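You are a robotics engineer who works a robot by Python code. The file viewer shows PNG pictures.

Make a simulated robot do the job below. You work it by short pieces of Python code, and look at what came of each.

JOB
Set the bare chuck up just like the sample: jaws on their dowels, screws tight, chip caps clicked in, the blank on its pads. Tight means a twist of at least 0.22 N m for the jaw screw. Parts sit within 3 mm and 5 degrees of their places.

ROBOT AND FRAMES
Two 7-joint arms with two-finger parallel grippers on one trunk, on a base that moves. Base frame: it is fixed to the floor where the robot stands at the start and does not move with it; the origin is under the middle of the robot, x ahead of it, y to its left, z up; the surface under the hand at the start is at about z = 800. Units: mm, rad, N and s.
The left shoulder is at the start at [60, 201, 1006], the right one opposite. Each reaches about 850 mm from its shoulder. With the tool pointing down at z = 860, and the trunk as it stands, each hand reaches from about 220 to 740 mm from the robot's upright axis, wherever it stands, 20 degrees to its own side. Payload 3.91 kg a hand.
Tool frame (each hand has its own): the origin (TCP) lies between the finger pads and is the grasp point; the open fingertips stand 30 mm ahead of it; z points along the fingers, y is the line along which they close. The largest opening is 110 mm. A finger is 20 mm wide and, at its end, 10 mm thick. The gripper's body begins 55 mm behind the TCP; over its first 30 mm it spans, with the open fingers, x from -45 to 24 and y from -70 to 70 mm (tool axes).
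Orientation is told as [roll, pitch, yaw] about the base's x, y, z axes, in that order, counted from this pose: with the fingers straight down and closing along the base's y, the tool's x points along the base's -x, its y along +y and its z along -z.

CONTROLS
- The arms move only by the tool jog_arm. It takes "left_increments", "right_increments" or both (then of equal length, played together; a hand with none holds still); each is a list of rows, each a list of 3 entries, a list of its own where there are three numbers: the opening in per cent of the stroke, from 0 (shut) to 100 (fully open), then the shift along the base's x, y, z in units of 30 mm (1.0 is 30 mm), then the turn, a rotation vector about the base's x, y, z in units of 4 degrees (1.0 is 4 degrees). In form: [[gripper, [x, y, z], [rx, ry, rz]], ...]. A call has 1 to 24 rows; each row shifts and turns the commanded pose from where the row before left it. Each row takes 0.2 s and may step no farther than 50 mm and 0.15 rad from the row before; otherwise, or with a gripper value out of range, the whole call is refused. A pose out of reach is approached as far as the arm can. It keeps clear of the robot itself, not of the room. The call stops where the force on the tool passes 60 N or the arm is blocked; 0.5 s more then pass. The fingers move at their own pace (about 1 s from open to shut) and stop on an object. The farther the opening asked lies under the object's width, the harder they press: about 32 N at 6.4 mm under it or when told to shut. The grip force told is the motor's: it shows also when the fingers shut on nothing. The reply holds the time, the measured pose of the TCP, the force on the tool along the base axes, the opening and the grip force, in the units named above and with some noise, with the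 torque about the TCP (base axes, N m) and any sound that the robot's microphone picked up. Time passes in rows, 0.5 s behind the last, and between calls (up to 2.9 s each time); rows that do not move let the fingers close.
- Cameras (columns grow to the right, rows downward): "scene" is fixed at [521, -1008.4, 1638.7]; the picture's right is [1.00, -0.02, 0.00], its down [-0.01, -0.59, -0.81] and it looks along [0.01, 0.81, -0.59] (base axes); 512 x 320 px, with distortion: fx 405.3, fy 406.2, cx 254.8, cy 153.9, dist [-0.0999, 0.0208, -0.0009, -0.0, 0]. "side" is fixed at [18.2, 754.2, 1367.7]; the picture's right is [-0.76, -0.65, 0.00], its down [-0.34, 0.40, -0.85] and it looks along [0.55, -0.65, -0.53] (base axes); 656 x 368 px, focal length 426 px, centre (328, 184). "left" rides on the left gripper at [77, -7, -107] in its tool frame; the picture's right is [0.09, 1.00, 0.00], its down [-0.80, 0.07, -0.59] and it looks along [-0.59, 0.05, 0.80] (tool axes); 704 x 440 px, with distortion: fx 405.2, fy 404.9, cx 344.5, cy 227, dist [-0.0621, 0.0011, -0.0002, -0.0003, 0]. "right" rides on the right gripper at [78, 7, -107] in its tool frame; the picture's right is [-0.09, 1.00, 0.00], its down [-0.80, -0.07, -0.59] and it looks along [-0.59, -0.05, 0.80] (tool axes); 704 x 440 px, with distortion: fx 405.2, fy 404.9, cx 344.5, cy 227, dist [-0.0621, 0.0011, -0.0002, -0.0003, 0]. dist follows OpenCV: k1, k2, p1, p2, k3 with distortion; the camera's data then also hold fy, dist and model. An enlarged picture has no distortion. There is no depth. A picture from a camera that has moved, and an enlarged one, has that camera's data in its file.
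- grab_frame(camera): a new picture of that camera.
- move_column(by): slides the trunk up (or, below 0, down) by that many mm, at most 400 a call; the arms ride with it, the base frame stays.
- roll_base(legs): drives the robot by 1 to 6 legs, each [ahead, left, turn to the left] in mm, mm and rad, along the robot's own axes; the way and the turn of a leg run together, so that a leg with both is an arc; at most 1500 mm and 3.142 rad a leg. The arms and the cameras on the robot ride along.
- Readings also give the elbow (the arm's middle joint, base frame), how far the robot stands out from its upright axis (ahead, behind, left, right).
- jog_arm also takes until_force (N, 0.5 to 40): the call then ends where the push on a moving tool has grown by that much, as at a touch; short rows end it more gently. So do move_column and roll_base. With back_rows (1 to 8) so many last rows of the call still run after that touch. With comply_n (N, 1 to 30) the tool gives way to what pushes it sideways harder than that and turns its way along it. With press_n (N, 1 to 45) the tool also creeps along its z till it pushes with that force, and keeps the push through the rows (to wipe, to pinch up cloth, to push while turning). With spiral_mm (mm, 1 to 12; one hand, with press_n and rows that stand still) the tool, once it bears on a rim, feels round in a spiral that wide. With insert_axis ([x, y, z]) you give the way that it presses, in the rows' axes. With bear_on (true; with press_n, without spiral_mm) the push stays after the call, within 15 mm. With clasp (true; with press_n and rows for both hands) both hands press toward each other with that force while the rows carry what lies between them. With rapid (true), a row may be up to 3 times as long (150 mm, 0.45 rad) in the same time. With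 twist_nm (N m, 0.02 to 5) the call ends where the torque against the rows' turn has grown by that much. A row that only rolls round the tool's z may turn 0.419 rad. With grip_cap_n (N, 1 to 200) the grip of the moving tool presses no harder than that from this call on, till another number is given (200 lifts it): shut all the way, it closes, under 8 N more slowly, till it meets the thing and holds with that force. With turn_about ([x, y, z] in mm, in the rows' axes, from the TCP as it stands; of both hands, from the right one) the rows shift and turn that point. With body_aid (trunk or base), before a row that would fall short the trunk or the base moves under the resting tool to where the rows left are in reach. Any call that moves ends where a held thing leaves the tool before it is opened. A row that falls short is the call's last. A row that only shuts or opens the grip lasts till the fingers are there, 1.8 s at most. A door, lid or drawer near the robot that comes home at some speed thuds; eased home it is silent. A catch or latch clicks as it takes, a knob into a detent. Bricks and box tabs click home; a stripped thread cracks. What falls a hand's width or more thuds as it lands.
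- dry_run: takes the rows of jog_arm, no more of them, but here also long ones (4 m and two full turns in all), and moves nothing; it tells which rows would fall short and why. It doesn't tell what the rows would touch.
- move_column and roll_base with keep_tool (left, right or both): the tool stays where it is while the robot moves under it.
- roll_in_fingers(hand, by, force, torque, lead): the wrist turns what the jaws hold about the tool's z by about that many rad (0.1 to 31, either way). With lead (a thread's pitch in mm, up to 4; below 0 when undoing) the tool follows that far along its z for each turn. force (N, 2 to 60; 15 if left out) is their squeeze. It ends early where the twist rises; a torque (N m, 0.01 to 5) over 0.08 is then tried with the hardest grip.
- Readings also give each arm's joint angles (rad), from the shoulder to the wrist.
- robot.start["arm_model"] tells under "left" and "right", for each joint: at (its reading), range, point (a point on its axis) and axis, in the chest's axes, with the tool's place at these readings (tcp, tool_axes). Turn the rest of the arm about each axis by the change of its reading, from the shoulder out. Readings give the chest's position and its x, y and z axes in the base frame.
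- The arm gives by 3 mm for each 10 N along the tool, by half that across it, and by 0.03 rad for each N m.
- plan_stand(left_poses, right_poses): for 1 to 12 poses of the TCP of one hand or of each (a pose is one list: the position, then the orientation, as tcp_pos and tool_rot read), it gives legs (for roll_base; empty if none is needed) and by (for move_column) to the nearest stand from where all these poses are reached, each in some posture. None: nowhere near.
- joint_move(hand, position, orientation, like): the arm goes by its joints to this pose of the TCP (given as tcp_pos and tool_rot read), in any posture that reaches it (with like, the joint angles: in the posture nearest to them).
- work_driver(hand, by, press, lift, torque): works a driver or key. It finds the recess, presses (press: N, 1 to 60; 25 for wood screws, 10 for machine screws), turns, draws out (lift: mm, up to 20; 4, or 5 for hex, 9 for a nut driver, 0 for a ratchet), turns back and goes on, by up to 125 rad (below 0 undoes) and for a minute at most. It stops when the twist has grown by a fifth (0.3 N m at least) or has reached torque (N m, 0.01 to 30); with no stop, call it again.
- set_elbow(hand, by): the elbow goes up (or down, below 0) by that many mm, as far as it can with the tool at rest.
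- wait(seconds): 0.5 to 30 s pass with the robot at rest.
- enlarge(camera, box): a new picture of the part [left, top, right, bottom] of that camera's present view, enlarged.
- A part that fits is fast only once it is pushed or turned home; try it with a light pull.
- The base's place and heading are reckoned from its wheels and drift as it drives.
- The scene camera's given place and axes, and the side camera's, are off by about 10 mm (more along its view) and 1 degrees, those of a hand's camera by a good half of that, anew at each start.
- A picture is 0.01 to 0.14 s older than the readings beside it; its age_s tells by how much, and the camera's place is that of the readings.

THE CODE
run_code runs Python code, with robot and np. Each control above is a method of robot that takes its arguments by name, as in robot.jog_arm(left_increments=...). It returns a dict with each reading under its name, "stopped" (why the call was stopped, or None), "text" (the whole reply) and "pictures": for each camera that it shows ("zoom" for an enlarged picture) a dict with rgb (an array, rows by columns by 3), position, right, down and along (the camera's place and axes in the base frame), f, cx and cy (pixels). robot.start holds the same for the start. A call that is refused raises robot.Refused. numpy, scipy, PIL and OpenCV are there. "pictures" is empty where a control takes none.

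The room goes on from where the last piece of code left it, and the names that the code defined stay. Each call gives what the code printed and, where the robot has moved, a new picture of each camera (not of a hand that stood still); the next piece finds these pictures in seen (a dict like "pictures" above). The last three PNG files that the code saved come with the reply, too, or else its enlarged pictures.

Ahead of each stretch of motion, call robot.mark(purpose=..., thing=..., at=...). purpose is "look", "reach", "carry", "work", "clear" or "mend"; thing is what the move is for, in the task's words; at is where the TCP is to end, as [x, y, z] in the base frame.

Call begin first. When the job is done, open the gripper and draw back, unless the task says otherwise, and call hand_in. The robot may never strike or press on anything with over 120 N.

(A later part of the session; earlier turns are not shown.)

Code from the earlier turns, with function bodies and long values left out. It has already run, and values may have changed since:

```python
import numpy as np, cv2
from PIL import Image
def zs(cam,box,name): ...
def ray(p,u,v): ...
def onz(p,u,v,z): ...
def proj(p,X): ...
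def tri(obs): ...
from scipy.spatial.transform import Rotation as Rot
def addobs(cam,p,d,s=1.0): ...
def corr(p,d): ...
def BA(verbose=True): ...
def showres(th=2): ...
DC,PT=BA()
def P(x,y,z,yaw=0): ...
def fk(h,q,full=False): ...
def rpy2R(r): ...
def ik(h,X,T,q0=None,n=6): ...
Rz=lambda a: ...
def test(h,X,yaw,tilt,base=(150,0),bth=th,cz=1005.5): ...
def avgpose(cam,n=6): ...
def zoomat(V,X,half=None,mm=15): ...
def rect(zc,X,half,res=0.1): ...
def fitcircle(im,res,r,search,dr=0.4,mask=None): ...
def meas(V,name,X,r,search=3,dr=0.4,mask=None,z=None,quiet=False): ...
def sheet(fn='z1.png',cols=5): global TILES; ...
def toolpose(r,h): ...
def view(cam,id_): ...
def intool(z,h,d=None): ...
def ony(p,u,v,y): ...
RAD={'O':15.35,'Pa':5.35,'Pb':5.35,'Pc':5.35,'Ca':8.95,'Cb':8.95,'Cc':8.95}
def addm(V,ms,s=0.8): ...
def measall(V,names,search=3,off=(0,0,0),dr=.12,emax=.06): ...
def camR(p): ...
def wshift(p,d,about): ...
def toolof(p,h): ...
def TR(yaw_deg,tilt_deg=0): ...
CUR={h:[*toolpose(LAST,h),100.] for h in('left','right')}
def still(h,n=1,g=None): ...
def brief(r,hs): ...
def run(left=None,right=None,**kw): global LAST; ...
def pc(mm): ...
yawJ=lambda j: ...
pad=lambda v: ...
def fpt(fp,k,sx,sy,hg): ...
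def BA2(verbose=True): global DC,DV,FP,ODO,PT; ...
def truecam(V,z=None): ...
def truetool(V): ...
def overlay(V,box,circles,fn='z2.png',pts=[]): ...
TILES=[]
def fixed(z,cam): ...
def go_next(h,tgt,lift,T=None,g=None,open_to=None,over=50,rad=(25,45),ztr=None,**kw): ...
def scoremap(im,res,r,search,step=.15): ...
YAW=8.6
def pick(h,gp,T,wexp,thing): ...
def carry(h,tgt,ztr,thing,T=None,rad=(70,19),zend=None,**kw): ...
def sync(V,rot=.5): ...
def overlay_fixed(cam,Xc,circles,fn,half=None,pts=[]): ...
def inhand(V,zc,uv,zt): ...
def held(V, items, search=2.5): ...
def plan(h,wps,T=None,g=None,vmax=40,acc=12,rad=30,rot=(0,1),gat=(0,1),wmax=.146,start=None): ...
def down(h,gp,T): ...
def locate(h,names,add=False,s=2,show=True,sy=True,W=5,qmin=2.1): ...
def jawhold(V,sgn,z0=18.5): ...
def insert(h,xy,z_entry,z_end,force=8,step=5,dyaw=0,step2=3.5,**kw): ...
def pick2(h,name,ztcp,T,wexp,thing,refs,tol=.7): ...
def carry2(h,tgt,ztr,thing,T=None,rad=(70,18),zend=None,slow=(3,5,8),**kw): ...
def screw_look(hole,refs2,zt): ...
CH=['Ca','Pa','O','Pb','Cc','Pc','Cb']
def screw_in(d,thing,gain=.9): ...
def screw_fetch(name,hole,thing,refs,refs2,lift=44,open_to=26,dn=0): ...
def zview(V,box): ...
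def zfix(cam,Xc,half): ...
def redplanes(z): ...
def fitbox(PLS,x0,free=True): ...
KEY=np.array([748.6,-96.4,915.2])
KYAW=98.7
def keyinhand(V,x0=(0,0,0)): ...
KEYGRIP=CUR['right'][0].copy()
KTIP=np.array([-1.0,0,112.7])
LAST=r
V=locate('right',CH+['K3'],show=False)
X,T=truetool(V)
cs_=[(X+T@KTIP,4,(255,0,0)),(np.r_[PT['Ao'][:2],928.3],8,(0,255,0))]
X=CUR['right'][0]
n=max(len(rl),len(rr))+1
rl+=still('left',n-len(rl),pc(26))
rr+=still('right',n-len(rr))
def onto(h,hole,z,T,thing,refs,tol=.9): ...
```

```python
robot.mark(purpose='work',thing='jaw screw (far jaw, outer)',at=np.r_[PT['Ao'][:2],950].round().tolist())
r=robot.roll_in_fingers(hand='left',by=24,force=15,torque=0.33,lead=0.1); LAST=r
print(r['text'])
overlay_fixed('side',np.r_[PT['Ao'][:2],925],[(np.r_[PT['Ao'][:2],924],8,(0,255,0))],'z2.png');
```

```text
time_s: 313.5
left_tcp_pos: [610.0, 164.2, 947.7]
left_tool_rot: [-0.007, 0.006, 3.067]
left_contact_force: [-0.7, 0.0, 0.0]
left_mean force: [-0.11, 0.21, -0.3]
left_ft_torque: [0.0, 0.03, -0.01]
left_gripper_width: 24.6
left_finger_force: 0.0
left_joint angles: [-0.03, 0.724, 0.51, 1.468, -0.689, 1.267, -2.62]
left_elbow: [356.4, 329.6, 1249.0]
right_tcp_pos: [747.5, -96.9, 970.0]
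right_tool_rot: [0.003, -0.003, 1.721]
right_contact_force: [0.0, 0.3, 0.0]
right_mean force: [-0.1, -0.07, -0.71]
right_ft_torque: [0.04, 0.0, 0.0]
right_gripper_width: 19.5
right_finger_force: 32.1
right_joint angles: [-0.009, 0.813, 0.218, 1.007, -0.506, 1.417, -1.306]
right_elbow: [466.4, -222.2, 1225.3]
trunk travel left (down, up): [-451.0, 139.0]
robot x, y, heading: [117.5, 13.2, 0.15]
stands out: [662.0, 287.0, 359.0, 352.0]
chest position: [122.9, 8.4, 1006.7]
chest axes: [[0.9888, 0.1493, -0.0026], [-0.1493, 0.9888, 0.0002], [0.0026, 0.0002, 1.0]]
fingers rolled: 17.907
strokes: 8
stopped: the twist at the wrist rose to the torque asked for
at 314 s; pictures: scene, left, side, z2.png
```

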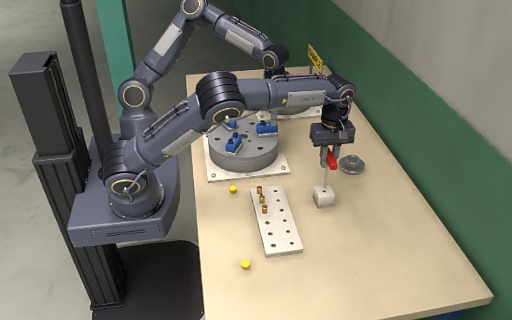

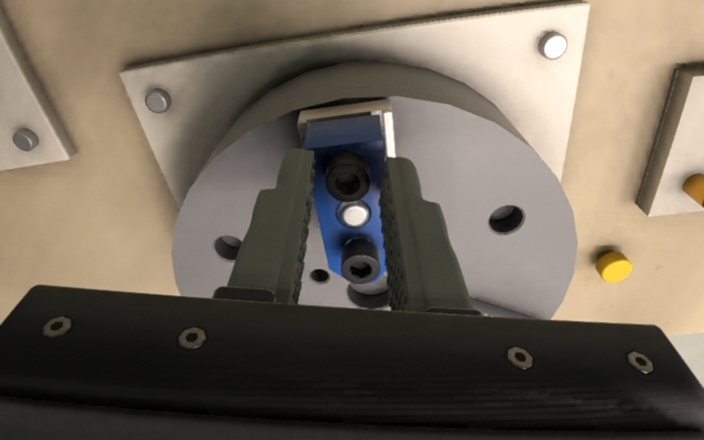

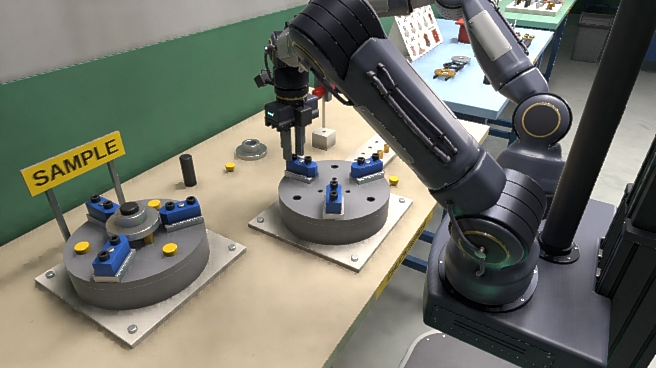

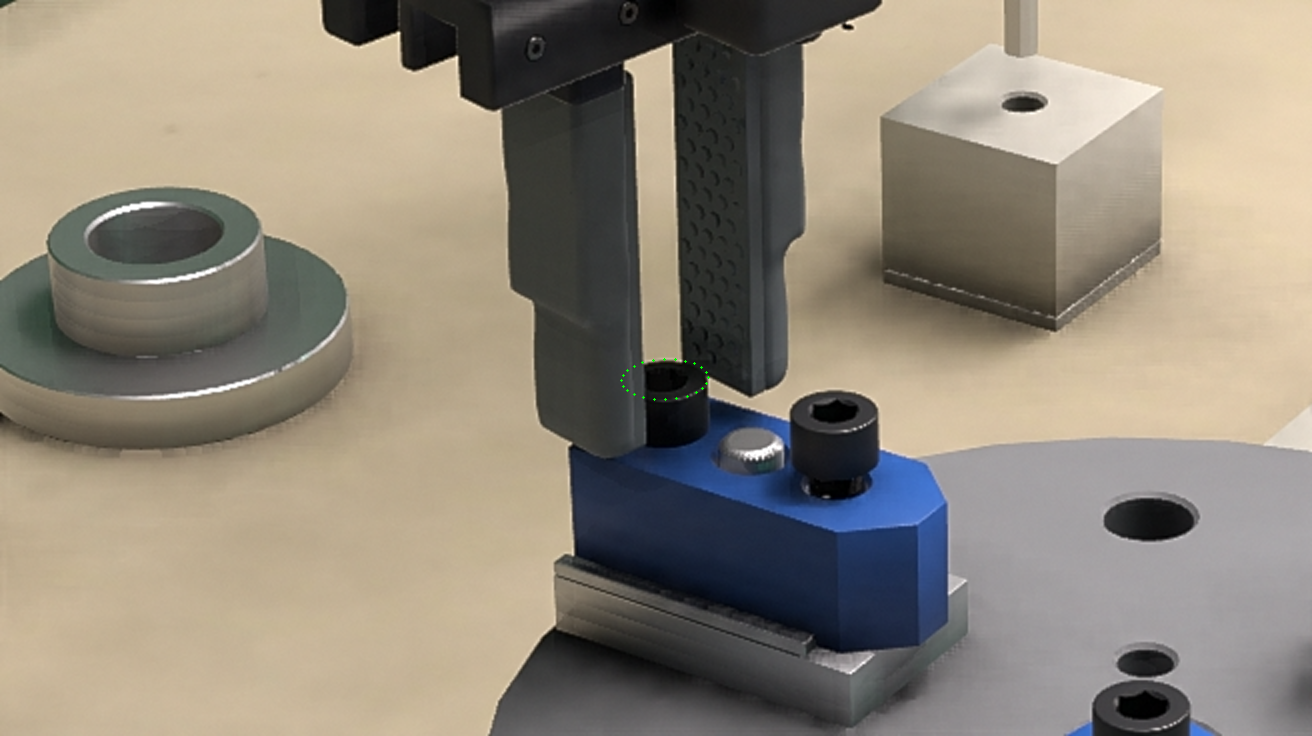

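```python
CUR['left']=[*toolpose(LAST,'left'),pc(24.6)]; PT['hAo'][2]=923.9
VL=locate('left',CH+['hAi','hAo','K1'],show=False); CUR['left'][1]=truetool(VL)[1]
V=locate('right',['Pd1','Pd2','Pd3','K1'],show=False); X,T=truetool(V); print(X,X+T@KTIP,KEY)
cs_=[(X+T@KTIP,4,(255,0,0)),(np.r_[KEY[:2],845.3],5.5,(0,255,0))]
overlay_fixed('side',np.r_[KEY[:2],850],cs_,'z2.png');overlay_fixed('scene',np.r_[KEY[:2],850],cs_,'z3.png');
Xn,Tn=toolof(V,'right'); mb=meas(V,'BL',PT['BL'],15.5,search=5,dr=1.2);mb=meas(V,'BL',PT['BL'],24,search=5,dr=2);mb=meas(V,'BLf',PT['BL']-[0,0,20],44,search=5,dr=3); sheet('z1.png')
```

```text
L46 dv [ 1.06  0.82 -0.18] [ 1.07 -0.3  -0.28] res,q {'Cc': (2.6, 3.7), 'Pc': (0.5, 5.1), 'Cb': (1.0, 5.9), 'hAi': (1.3, 2.9), 'hAo': (1.7, 2.5), 'K1': (1.7, 3.1)} bad ['O', 'Pb']
sync left [0.85 1.08 1.38] [-0.09 -0.68 -0.12]
R47 dv [ 0.23  0.13 -0.25] [-0.2  -0.38 -0.39] res,q {'Pd1': (0.7, 4.2), 'Pd2': (0.2, 4.2), 'Pd3': (1.4, 4.3), 'K1': (2.0, 3.6)} bad []
sync right [-0.21  0.63 -1.24] [ 3.45  4.34 -1.21]
[748.39 -95.77 970.76] [747.75 -94.4  858.07] [748.6 -96.4 915.2]
BL [870.35  72.7  833.93] d [-0.93 -0.33] r 16.33 e 0.025
BL [870.08  72.08 833.93] d [-1.2  -0.94] r 24.85 e 0.039
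BLf [870.12  72.12 813.93] d [-1.16 -0.9 ] r 43.69 e 0.044
at 314 s; pictures: z2.png, z3.png, z1.png
```

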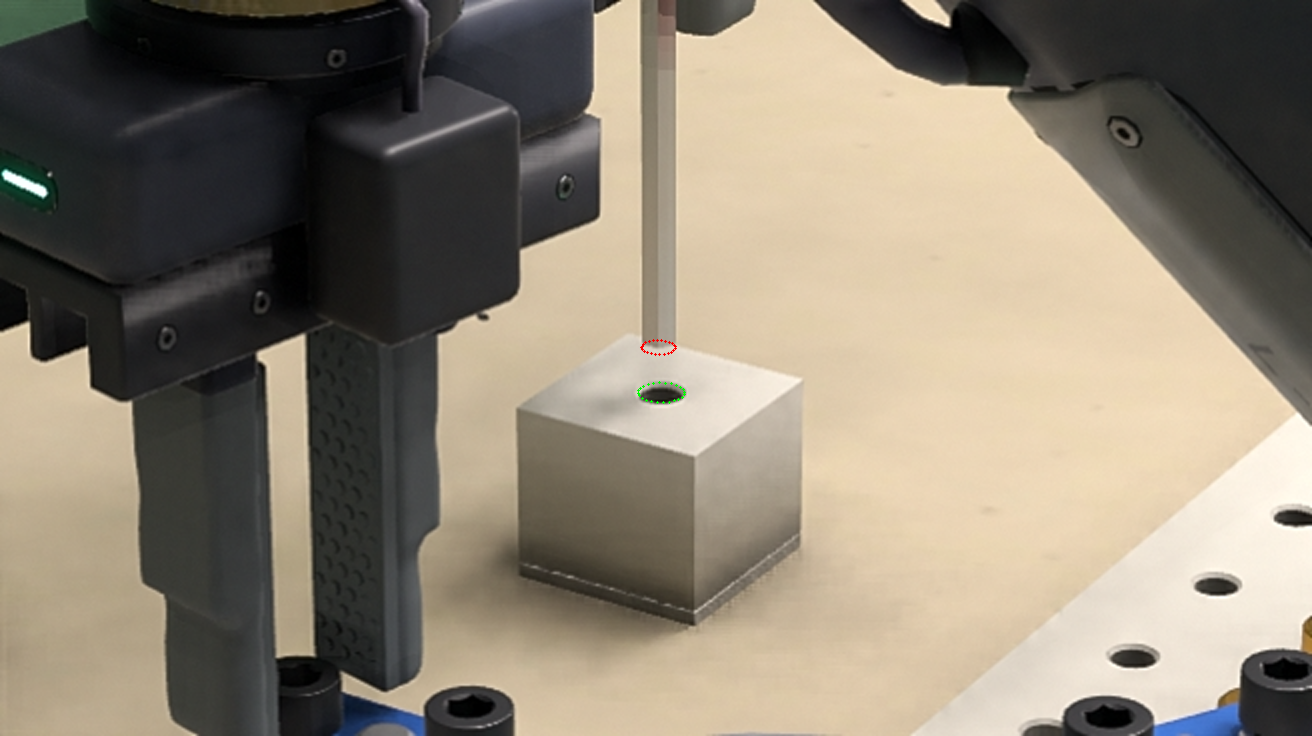

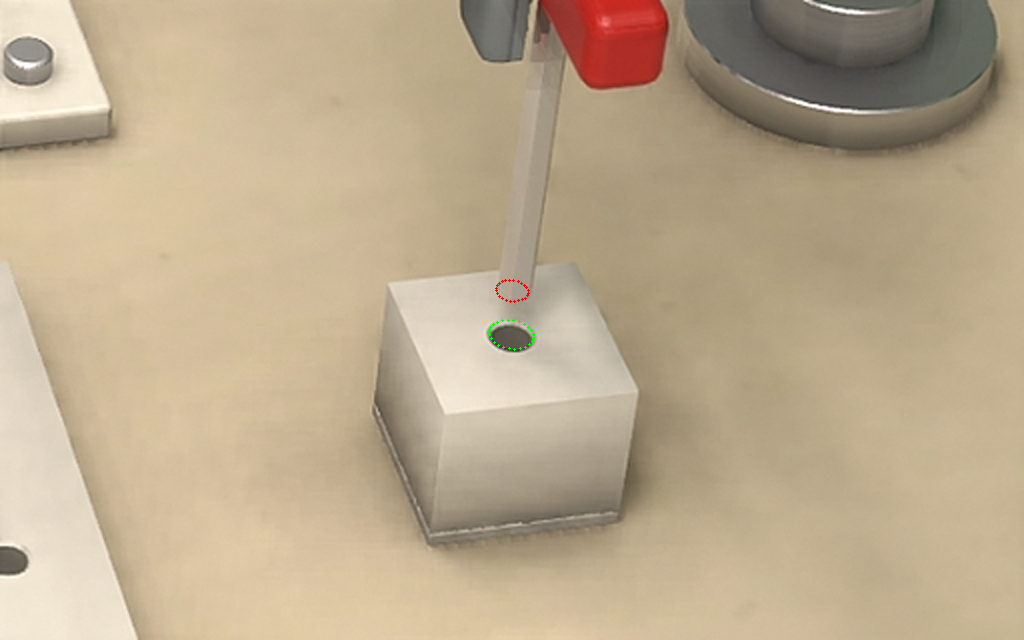

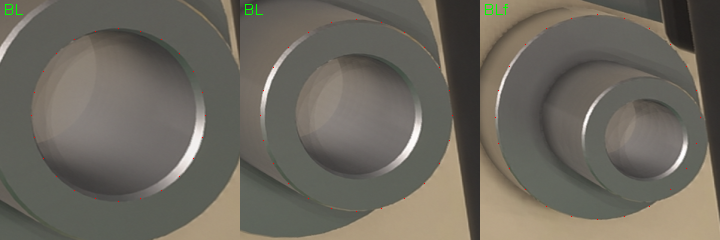

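```python
robot.mark(purpose='carry',thing='hex key (back into its block)',at=KEYGRIP.round().tolist())
r=insert('right',X[:2]+[.2,-1.4],960,912,force=6,step=3,step2=4)
```

```text
right [748.1, -97.8, 916.0] [0.001, -0.003, 1.721] F [0.6, -0.6, 0.2] M [0.02, 0.0, 0.01] w 19.5 32.3 | cmd [748.1 -97.8 916. ]
   time_s: 317.5 ; right joints allow a turn about the tool's z of: [4.887, -1.92] ; stopped in row 16 (right hand): the force on the tool changed by as much as was asked; the commanded pose now lies on the row's line, as far along as the tool got | stopped: stopped in row 16 (right hand): the force on the tool changed by as much as was asked; the commanded pose now lies on the row's line, as far along as the tool got | chest z 1006.7
at 317 s; pictures: scene, right, side
```

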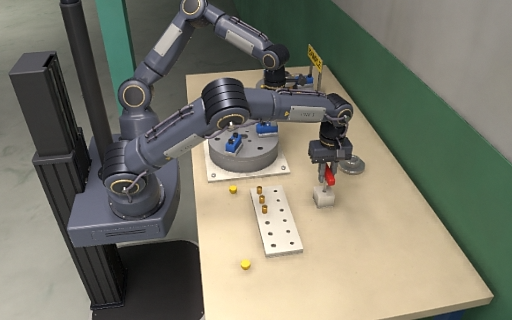

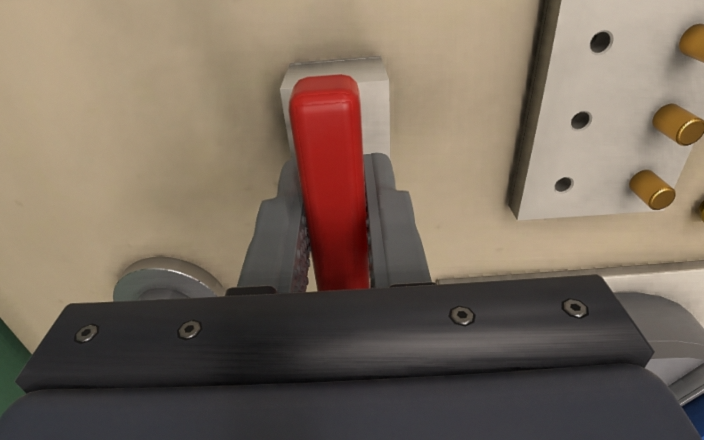

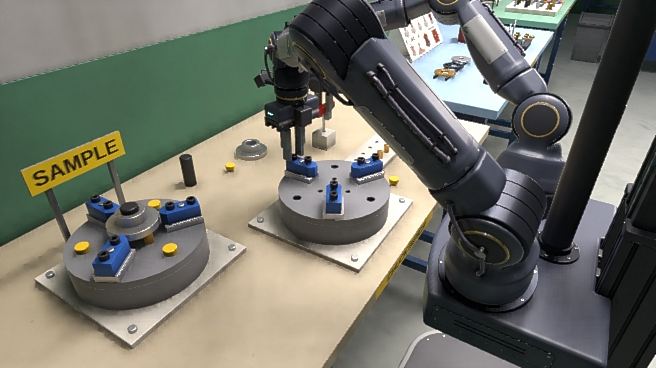

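```python
def yawof(T): return np.degrees(np.arctan2(-T[1,0],-T[0,0]))
def unwind(h,yaw):
    # rotation (anticlockwise from above) that ends upright at this yaw
    T0=CUR[h][1]; d=(yaw-yawof(T0)+30)%360-30
    return d
def hop(h,hole,yaw,g=26,z=970,lift=26,wmax=.146):
    X,T0,g0=CUR[h]; d=unwind(h,yaw); tg=np.r_[PT[hole][:2],z]
    T1=Rz(np.radians(d))@T0; tilt=Rot.from_matrix(T0@(TR(yaw)@T1.T@T1).T).as_rotvec()
    level=Rot.from_matrix(TR(yawof(T0))@T0.T).as_rotvec()
    far=np.linalg.norm(tg[:2]-X[:2])>60
    wps=[X+[0,0,lift],tg+[0,0,6],tg] if far else [np.r_[X[:2],z],tg]
    rows=plan(h,wps,(np.array([0,0,np.radians(d)]),),pc(g),rad=14,wmax=wmax)
    rows[0][2]=(np.array(rows[0][2])+np.degrees(level)/4*.7).tolist()
    return rows
rl=hop('left','Ai',-45)
keep=list(CUR['right'])
rr=go_next('right',np.r_[PT['K2'][:2],866],62,T=TR(YAW),open_to=44,g=pc(42),over=70,rad=(14,55),rot=(.17,1))
CUR['right']=keep
n=max(len(rl),len(rr))+1; print(len(rl),len(rr)); rl+=still('left',n-len(rl),pc(26)); rr+=still('right',n-len(rr),pc(42))
print(robot.dry_run(left_increments=rl,right_increments=rr)['text'])
robot.mark(purpose='reach',thing='jaw screw (far jaw, inner); the right hand goes over a chip cap',at=np.r_[PT['Ai'][:2],950].round().tolist())
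r=run(left=rl,right=rr)
VL=locate('left',CH+['hAi','hAo']); print(CUR['left'][0],PT['Ai'])
```

```text
18 17
every row is in reach
left [573.1, 159.0, 969.4] [-0.005, 0.008, -0.782] F [0.0, 0.8, 0.2] M [0.02, -0.01, -0.01] w 25.8 0.2 | cmd [573.64 159.66 970.  ]
right [515.8, -334.6, 866.8] [0.004, 0.007, 0.157] F [0.3, 0.7, 0.2] M [-0.03, -0.05, -0.01] w 42.5 0.1 | cmd [ 515.79 -334.79  866.  ]
   time_s: 321.4 ; left joints allow a turn about the tool's z of: [2.967, -4.363] ; right joints allow a turn about the tool's z of: [4.538, -2.967] | stopped: None | chest z 1005.8
L48 dv [-0.15 -0.53  0.04] [ 0.04  0.17 -0.29] res,q {'O': (0.9, 2.2), 'Pb': (0.0, 4.5), 'Cb': (2.0, 4.5), 'hAi': (1.0, 2.6)} bad ['hAo']
sync left [-0.52 -0.65  1.53] [0.56 5.67 0.98]
[573.12 159.01 971.53] [573.64 159.66 887.89]
at 321 s; pictures: scene, right, left, side, z1.png
```

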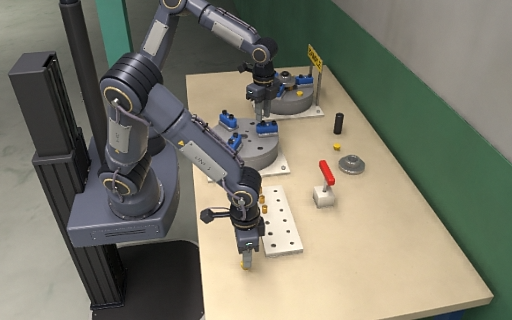

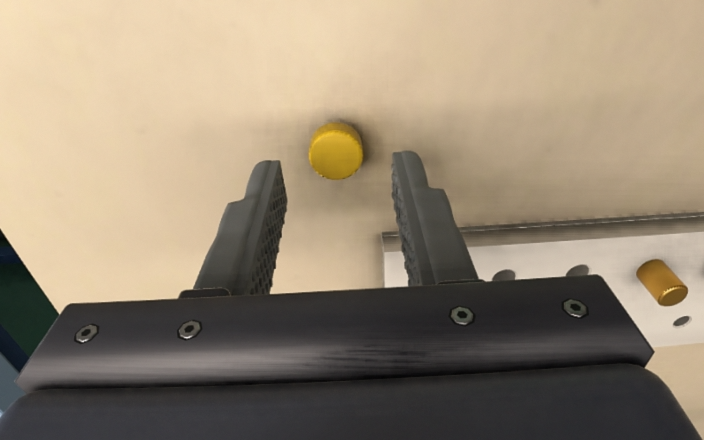

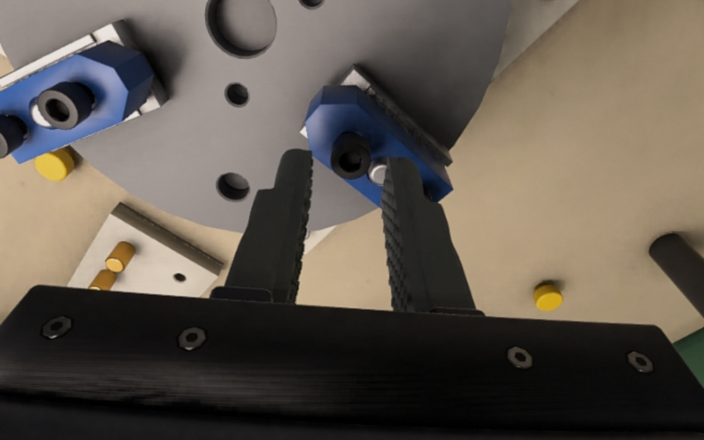

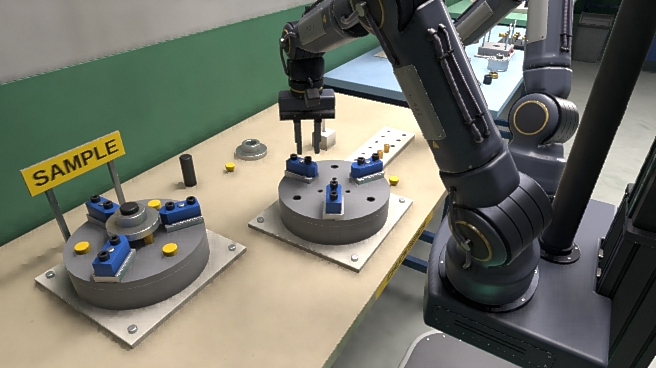

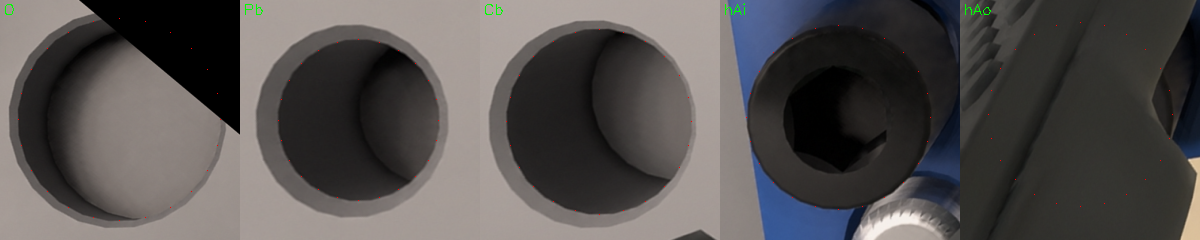

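```python
def tighten(hole,thing,yaw,refs):
    global LAST
    e=onto('left',hole,950.4,TR(yaw),thing,refs)
    assert np.linalg.norm(e[:2])<1.8 and abs(e[2])<1.5
    robot.mark(purpose='work',thing=thing,at=np.r_[PT[hole][:2],950].round().tolist())
    r=robot.roll_in_fingers(hand='left',by=27,force=15,torque=0.33,lead=0.1); LAST=r
    CUR['left']=[*toolpose(r,'left'),pc(r['left_gripper_width'])]; brief(r,['left'])
    PT['h'+hole][2]=923.9
    VL=locate('left',refs,show=False); CUR['left'][1]=truetool(VL)[1]
    X,T=truetool(VL); Xn,Tn=toolof(VL,'left'); m=meas(VL,'head',PT['h'+hole]+Xn-X,7.97,search=2,dr=.1,quiet=True); TILES.clear()
    c=truecam(VL)['position']; C=m['C']-(Xn-X); k=np.linalg.norm(PT[hole][:2]-c[:2])/np.linalg.norm(C[:2]-c[:2]); print('head height',c[2]+k*(C[2]-c[2]))
    overlay_fixed('side',np.r_[PT[hole][:2],925],[(np.r_[PT[hole][:2],924],8,(0,255,0))],'z2.png')
    return r
r=tighten('Ai','jaw screw (far jaw, inner)',-45,CH+['hAi','hAo'])
```

```text
left [572.6, 159.7, 949.8] [0.0, 0.002, -0.781] F [-0.6, 0.7, 0.7] M [0.01, -0.01, 0.0] w 25.8 0.0 | cmd [573.54 159.53 950.8 ]
   time_s: 322.5 ; left joints allow a turn about the tool's z of: [2.967, -4.363] | stopped: None | chest z 1005.8
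L49 dv [-0.79 -0.2   0.32] [0.05 0.32 0.03] res,q {'O': (3.4, 2.6), 'Pb': (0.5, 4.9), 'Cb': (1.2, 4.8), 'hAi': (1.5, 3.0)} bad ['hAo']
sync left [ 0.3   0.52 -0.12] [-0.06  1.11  2.04]
  centring [-0.17 -0.39 -0.28]
left [573.3, 160.5, 948.0] [-0.013, 0.016, -1.183] F [0.12, -0.04, -0.37] M [0.01, -0.03, 0.04] w 24.5 0.1 | cmd [573.3 160.5 948. ]
   time_s: 395.3 ; fingers rolled: 19.111 ; strokes: 9 ; stopped: the twist at the wrist rose to the torque asked for | stopped: the twist at the wrist rose to the torque asked for | chest z 1005.8
L50 dv [ 0.96  0.16 -0.54] [ 0.04 -0.   -0.13] res,q {'Pa': (0.2, 5.7), 'O': (0.3, 2.8), 'Pb': (0.6, 5.5), 'Pc': (0.3, 3.2), 'hAi': (3.0, 2.3), 'hAo': (2.3, 2.9)} bad ['Cb']
sync left [0.15 0.54 0.81] [-2.24 -2.98 -1.71]
head height 923.5955243834786
at 395 s; pictures: scene, left, side, z2.png
```

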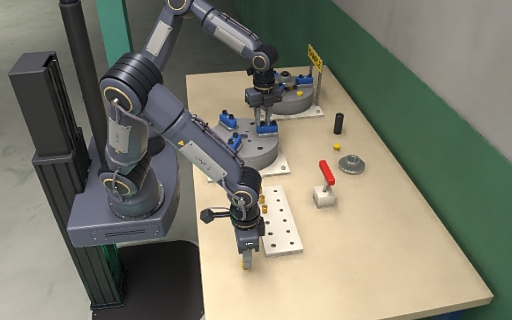

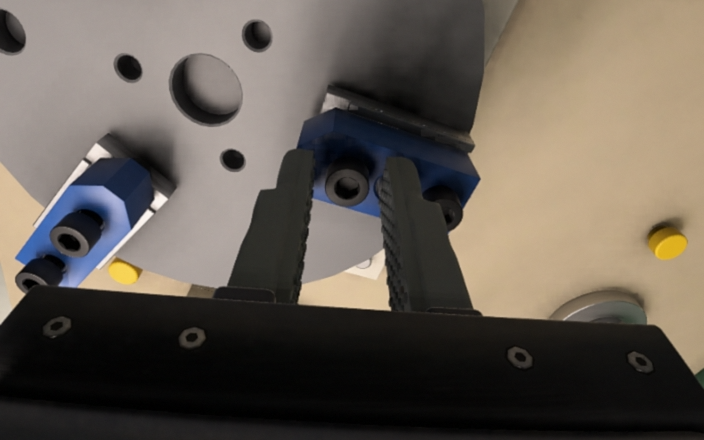

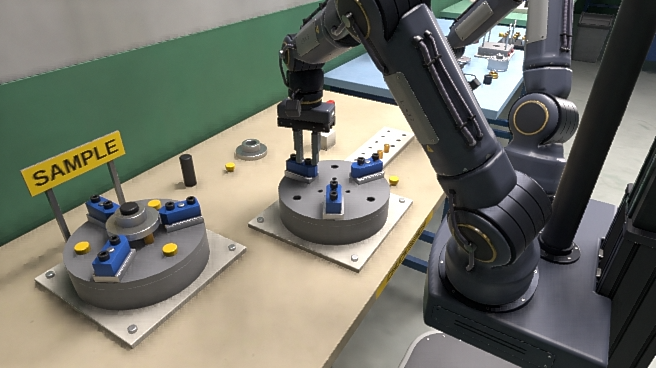

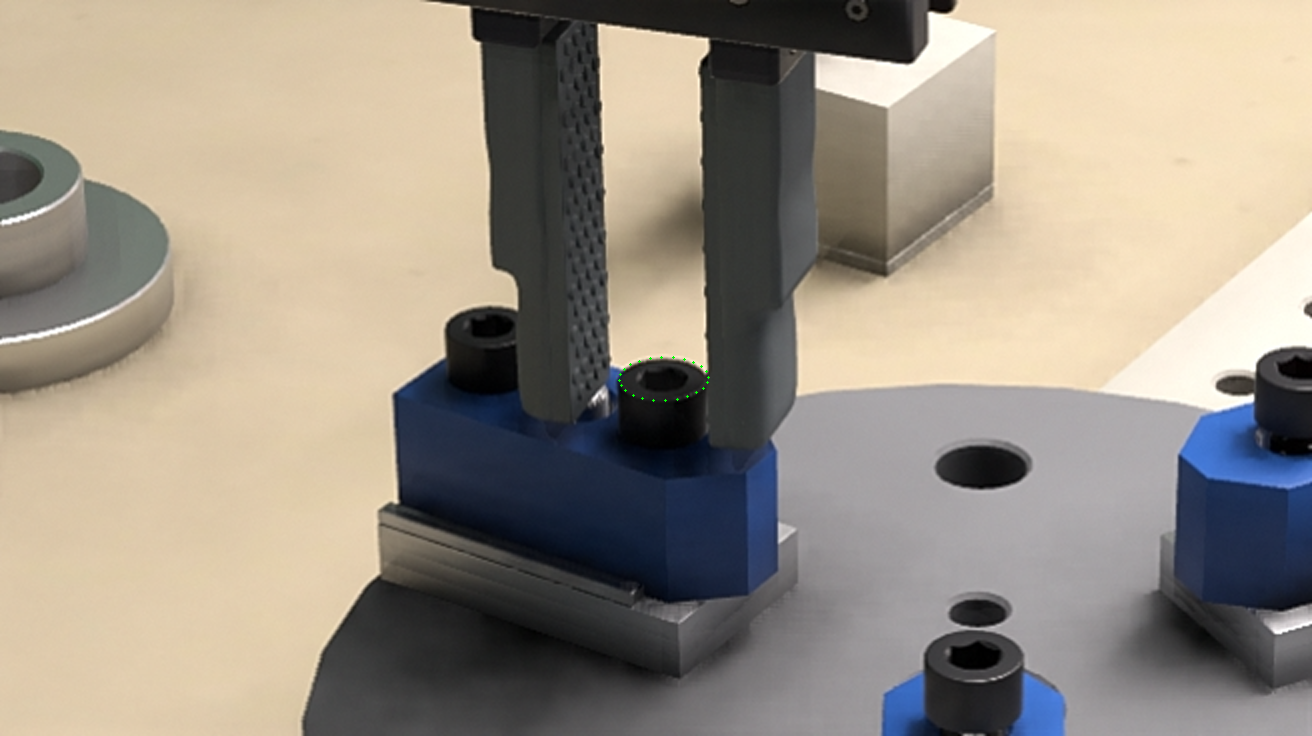

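```python
def tighten(hole,thing,yaw,refs,z=951.0):
    global LAST
    e=onto('left',hole,z,TR(yaw),thing,refs)
    assert np.linalg.norm(e[:2])<1.8 and abs(e[2])<1.5
    robot.mark(purpose='work',thing=thing,at=np.r_[PT[hole][:2],950].round().tolist())
    r=robot.roll_in_fingers(hand='left',by=27,force=15,torque=0.33,lead=0.05); LAST=r
    CUR['left']=[*toolpose(r,'left'),pc(r['left_gripper_width'])]; brief(r,['left'])
    PT['h'+hole][2]=923.7
    VL=locate('left',refs,show=False); CUR['left'][1]=truetool(VL)[1]; print('tool',truetool(VL)[0])
    X,T=truetool(VL); Xn,Tn=toolof(VL,'left'); m=meas(VL,'head',PT['h'+hole]+Xn-X,7.97,search=2,dr=.1,quiet=True); TILES.clear()
    c=truecam(VL)['position']; C=m['C']-(Xn-X); k=np.linalg.norm(PT[hole][:2]-c[:2])/np.linalg.norm(C[:2]-c[:2]); print('head height',c[2]+k*(C[2]-c[2]))
    overlay_fixed('side',np.r_[PT[hole][:2],925],[(np.r_[PT[hole][:2],924],8,(0,255,0))],'z2.png')
    return r
PT['hAi'][2]=PT['hAo'][2]=923.7
def next_screw(hole,thing,yaw,refs):
    rl=hop('left',hole,yaw)+still('left',1,pc(26))
    t=robot.dry_run(left_increments=rl)['text']; print(len(rl),t); assert t.startswith('every')
    robot.mark(purpose='reach',thing=thing,at=np.r_[PT[hole][:2],951].round().tolist())
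    r=run(left=rl); assert not r['stopped']
    VL=locate('left',refs,show=False); assert len(VL['ms'])>=2
    return tighten(hole,thing,yaw,refs)
r=next_screw('Bi','jaw screw (right jaw, inner)',-68,CH+['hBi','hBo','K1','Pd1'])
```

```text
8 every row is in reach
left [482.8, 86.1, 969.3] [0.001, 0.004, -1.186] F [0.4, 0.0, 0.9] M [0.02, -0.02, 0.02] w 25.7 0.0 | cmd [484.47  87.94 970.  ]
   time_s: 397.2 ; left joints allow a turn about the tool's z of: [3.142, -4.712] | stopped: None | chest z 1005.8
L51 dv [ 1.13 -0.3  -0.51] [ 0.08  0.06 -0.26] res,q {'O': (0.5, 2.3), 'Pb': (0.5, 4.2), 'Cb': (0.4, 4.9), 'hBi': (0.4, 2.4), 'Pd1': (0.7, 3.2)} bad ['hBo', 'K1']
sync left [-0.8  -1.54  0.59] [ 1.91 -6.8   1.73]
left [483.8, 86.9, 950.2] [-0.002, 0.006, -1.183] F [-0.9, 0.4, 0.4] M [0.01, 0.01, -0.03] w 25.7 0.1 | cmd [484.31  87.63 951.4 ]
   time_s: 398.3 ; left joints allow a turn about the tool's z of: [3.142, -4.712] | stopped: None | chest z 1005.8
L52 dv [-2.    0.53  0.05] [ 0.03 -0.16 -0.15] res,q {'O': (0.4, 2.2), 'Pb': (0.5, 4.3), 'Cb': (0.5, 5.2), 'hBi': (1.3, 2.2)} bad ['hBo', 'K1', 'Pd1']
sync left [0.32 0.82 0.22] [2.97 0.4  3.28]
  centring [-0.15 -0.59 -0.62]
left [485.7, 88.5, 947.5] [-0.001, -0.004, -3.045] F [-0.22, -0.84, -0.42] M [-0.01, 0.0, -0.02] w 25.7 0.1 | cmd [485.7  88.5 947.5]
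   time_s: 473.7 ; fingers rolled: 20.543 ; strokes: 9 ; stopped: the twist at the wrist rose to the torque asked for | stopped: the twist at the wrist rose to the torque asked for | chest z 1005.8
L53 dv [ 0.68 -0.14 -0.41] [1.1  0.3  0.08] res,q {'Ca': (2.5, 3.8), 'Pa': (0.8, 3.8), 'O': (0.6, 2.4), 'Pb': (1.3, 3.2), 'Pc': (0.4, 3.9), 'hBi': (2.5, 2.2), 'hBo': (2.2, 2.2), 'K1': (1.1, 3.4), 'Pd1': (1.5, 3.7)} bad []
sync left [-0.11  0.01  1.  ] [-0.66  1.37 -1.38]
tool [485.59  88.51 948.5 ]
head height 923.9629129296982
at 474 s; pictures: scene, left, side, z2.png
```

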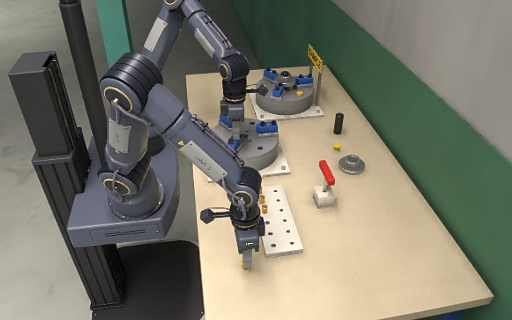

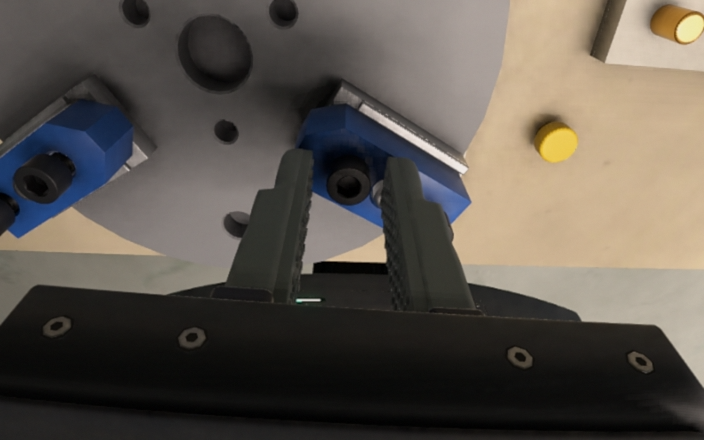

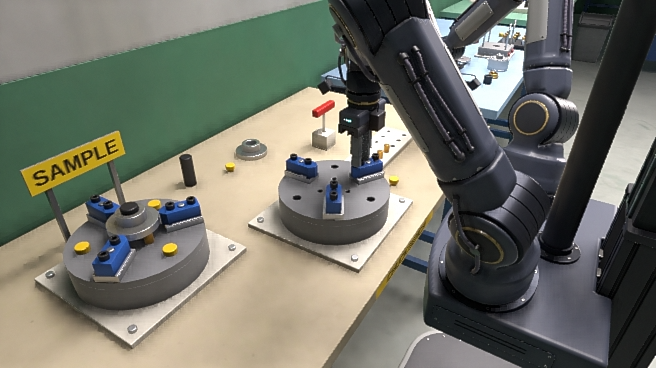

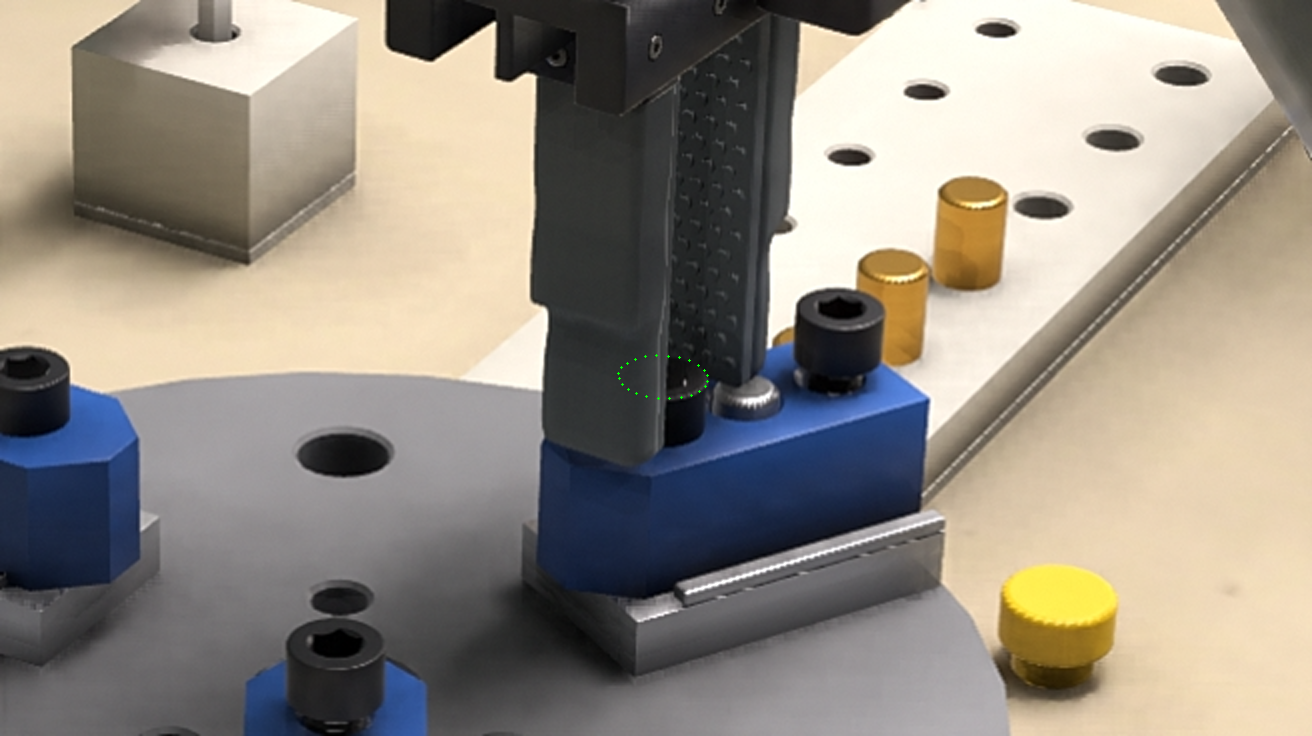

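```python
def hextile(V,hole,label):
    X,T=truetool(V); Xn,Tn=toolof(V,V['cam']); C=PT['h'+hole]+Xn-X
    z=zoomat(V,C,mm=10); m=meas(V,'x',C,7.97,search=1.5,dr=.1,z=z,quiet=True); TILES.pop()
    im=rect(corr(z,DC[V['cam']]),m['C'],6,.03).astype(float); lo,hi=np.percentile(im,[1,97]); im=np.clip((im-lo)/(hi-lo),0,1)**.6*255
    im=cv2.resize(im.astype(np.uint8),(240,240),interpolation=cv2.INTER_AREA); cv2.putText(im,label,(3,14),0,.5,(0,255,0),1)
    for a in np.radians(np.arange(0,360,10)): cv2.circle(im,(int(120+112*np.sin(a)),int(120+112*np.cos(a))),1 if round(np.degrees(a))%60 else 3,(255,0,0),-1)
    return im
VL=locate('left',CH+['hBi'],show=False); t1=hextile(VL,'Bi','before')
def check_twist(hole,yaw,thing,tq=.3):
    T0=CUR['left'][1]; d=unwind('left',yaw); X=CUR['left'][0]; dz=949.7-X[2]; dxy=(PT[hole][:2]-X[:2])*.8
    n=max(2,int(np.ceil(abs(d)/8.2))); g=CUR['left'][2]
    rows=[[g,[dxy[0]/30/n,dxy[1]/30/n,(dz/30 if i==0 else 0)],[0,0,d/n/4]] for i in range(n)]
    robot.mark(purpose='work',thing=thing,at=np.r_[PT[hole][:2],950].round().tolist())
    run(left=rows+still('left',1,0),grip_cap_n=200)
    r=run(left=[[0,[0,0,0],[0,0,-2/4]]]*16,twist_nm=tq)
    CUR['left'][0],CUR['left'][1]=toolpose(r,'left'); return r
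r=check_twist('Bi',-92,'jaw screw (right jaw, inner): check that it is tight')
VL=locate('left',CH+['hBi'],show=False); t2=hextile(VL,'Bi','after'); Image.fromarray(np.hstack([t1,t2])).resize((960,480)).save('z1.png')
```

```text
L54 dv [ 0.79 -0.17 -0.11] [0.24 0.39 0.1 ] res,q {'Ca': (2.0, 3.8), 'Pa': (0.3, 3.8), 'O': (0.5, 2.4), 'Pb': (0.3, 3.2), 'Pc': (0.5, 3.9), 'hBi': (2.7, 2.2)} bad []
sync left [ 0.11 -0.03  0.3 ] [-0.86  0.09  0.02]
left [484.1, 87.3, 949.2] [0.001, 0.002, -1.597] F [2.6, -0.3, 0.0] M [0.02, -0.06, 0.02] w 15.2 32.4 | cmd [484.72  88.05 949.7 ]
   time_s: 477.0 ; left joints allow a turn about the tool's z of: [2.793, -5.061] | stopped: None | chest z 1005.8
left [484.1, 87.0, 949.2] [-0.003, 0.0, -2.003] F [0.7, 1.6, -0.5] M [-0.01, -0.08, 0.05] w 13.9 31.8 | cmd [484.1  87.  949.2]
   time_s: 480.1 ; left joints allow a turn about the tool's z of: [2.269, -5.585] ; stopped in row 13 (left hand): the torque grew by the amount asked; the commanded pose is now the measured one | stopped: stopped in row 13 (left hand): the torque grew by the amount asked; the commanded pose is now the measured one | chest z 1005.8
L55 dv [ 1.38  0.73 -0.22] [ 0.06 -0.09 -0.28] res,q {'Ca': (0.8, 3.8), 'Pb': (0.8, 3.9), 'Cb': (0.4, 4.3)} bad ['hBi']
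sync left [0.36 0.84 0.62] [-1.76  0.66  0.64]
at 480 s; pictures: scene, left, side, z1.png
```

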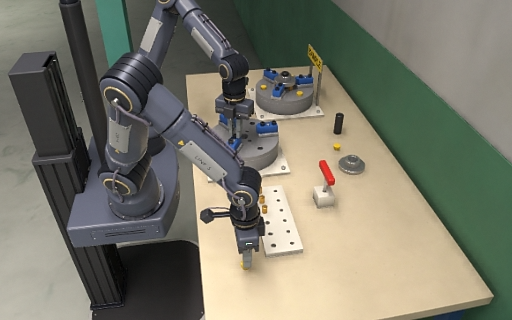

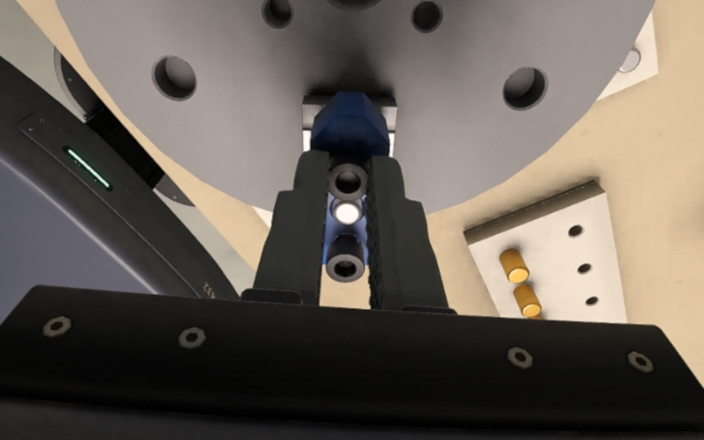

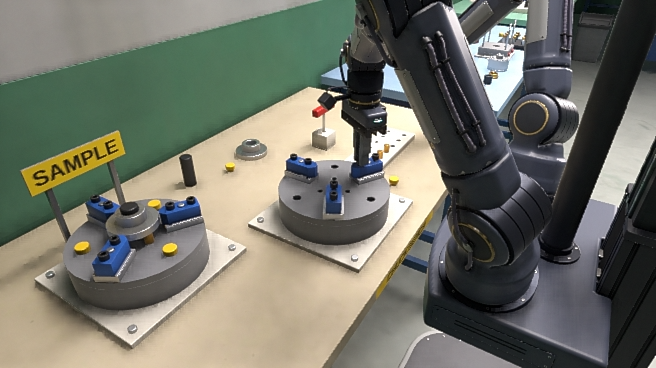

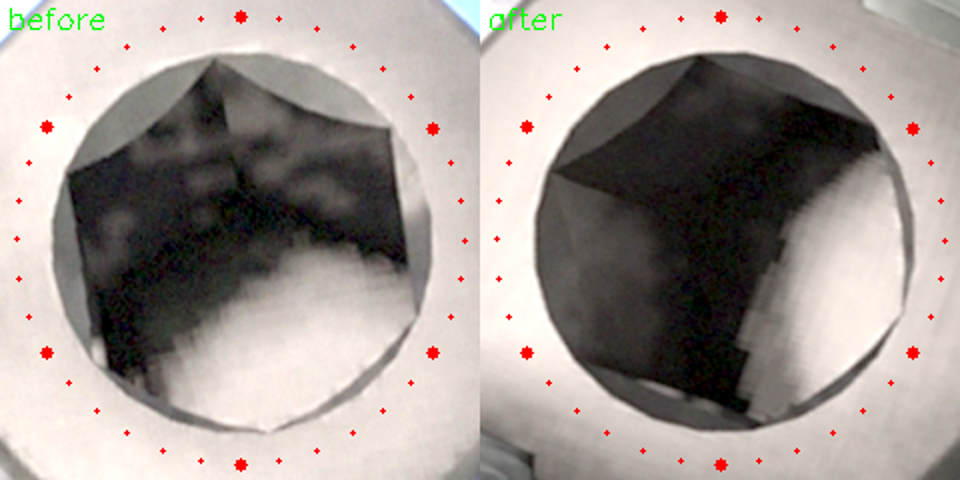

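```python
CUR['left'][1]=truetool(VL)[1]
def next_screw(hole,thing,yaw,refs,op=False):
    rl=[]
    if op: rl=still('left',1,pc(26)); CUR['left'][2]=pc(26)
    rl+=hop('left',hole,yaw)+still('left',1,pc(26))
    t=robot.dry_run(left_increments=rl)['text']; print(len(rl),t); assert t.startswith('every')
    robot.mark(purpose='reach',thing=thing,at=np.r_[PT[hole][:2],951].round().tolist())
    r=run(left=rl); assert not r['stopped']
    VL=locate('left',refs,show=False); assert len(VL['ms'])>=2
    return tighten(hole,thing,yaw,refs,z=951.4)
r=next_screw('Bo','jaw screw (right jaw, outer)',-80,CH+['hBi','hBo','K1','Pd1'],op=True)
VL=locate('left',CH+['hBi','hBo','K1'],show=False,sy=False); Image.fromarray(np.hstack([hextile(VL,k,k) for k in('Bo','Bi')])).resize((960,480)).save('z1.png')
```

```text
8 every row is in reach
left [470.0, 54.0, 971.4] [-0.002, -0.003, -1.389] F [1.0, 0.1, -0.2] M [-0.02, 0.01, -0.04] w 25.8 0.1 | cmd [470.73  52.53 970.  ]
   time_s: 482.3 ; left joints allow a turn about the tool's z of: [3.142, -4.887] | stopped: None | chest z 1005.8
L56 dv [ 1.05  0.51 -0.71] [ 0.06  0.01 -1.15] res,q {'Cb': (3.7, 4.9), 'hBo': (2.0, 2.7), 'K1': (2.3, 2.3)} bad ['hBi', 'Pd1']
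sync left [-0.08  0.77  0.55] [-3.01  0.89  6.96]
left [469.8, 52.7, 951.4] [-0.004, 0.007, -1.4] F [-0.3, 0.0, -0.5] M [-0.01, 0.0, -0.01] w 25.8 0.1 | cmd [470.72  52.68 951.8 ]
   time_s: 484.2 ; left joints allow a turn about the tool's z of: [2.967, -4.887] | stopped: None | chest z 1005.8
L57 dv [ 0.48 -0.39 -1.42] [-0.31  0.06  0.02] res,q {'Cb': (0.9, 5.1), 'hBo': (0.9, 2.4), 'K1': (0.8, 2.6)} bad ['hBi', 'Pd1']
sync left [-0.26 -1.43 -0.68] [ 5.42  1.82 -5.26]
  centring [0.32 1.14 0.28]
left [468.6, 52.1, 951.2] [-0.004, 0.007, -1.4] F [-0.4, -0.8, 0.7] M [-0.02, 0.01, -0.01] w 25.8 0.0 | cmd [470.73  52.22 951.36]
   time_s: 484.7 ; left joints allow a turn about the tool's z of: [2.967, -4.887] | stopped: None | chest z 1005.8
L58 dv [ 0.36 -0.43  0.03] [ 0.18 -0.07 -0.56] res,q {'Pb': (0.9, 3.2), 'Cb': (0.6, 5.0), 'hBo': (0.4, 2.3), 'K1': (1.3, 2.4)} bad ['hBi', 'Pd1']
sync left [-0.05  0.5   0.07] [ 2.17  1.34 -1.79]
  centring [ 0.11 -0.32 -0.03]
left [470.7, 52.3, 950.2] [-0.008, 0.001, 2.24] F [0.08, 0.25, 0.16] M [-0.01, 0.02, -0.01] w 26.1 0.0 | cmd [470.7  52.3 950.2]
   time_s: 554.3 ; fingers rolled: 21.468 ; strokes: 8 | stopped: None | chest z 1005.8
L59 dv [ 1.74 -1.2  -0.57] [ 0.13 -0.34 -0.04] res,q {'Ca': (0.7, 3.9), 'Pa': (1.2, 3.4), 'O': (0.2, 3.8), 'Pb': (0.4, 5.2), 'Cc': (1.5, 5.7), 'Pc': (0.1, 6.0), 'Cb': (0.6, 4.0)} bad ['hBi', 'hBo']
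sync left [-0.11  0.09 -0.06] [ 1.12  1.26 -1.72]
tool [470.59  52.39 950.14]
head height 923.9145050385016
L60 dv [ 1.74 -1.2  -0.57] [ 0.13 -0.34 -0.05] res,q {'Ca': (0.8, 4.0), 'Pa': (1.1, 3.7), 'O': (0.2, 3.7), 'Pb': (0.4, 5.3), 'Cc': (1.5, 5.7), 'Pc': (0.1, 6.1), 'Cb': (0.6, 4.1)} bad ['hBi', 'hBo']
at 554 s; pictures: scene, left, side, z2.png, z1.png
```

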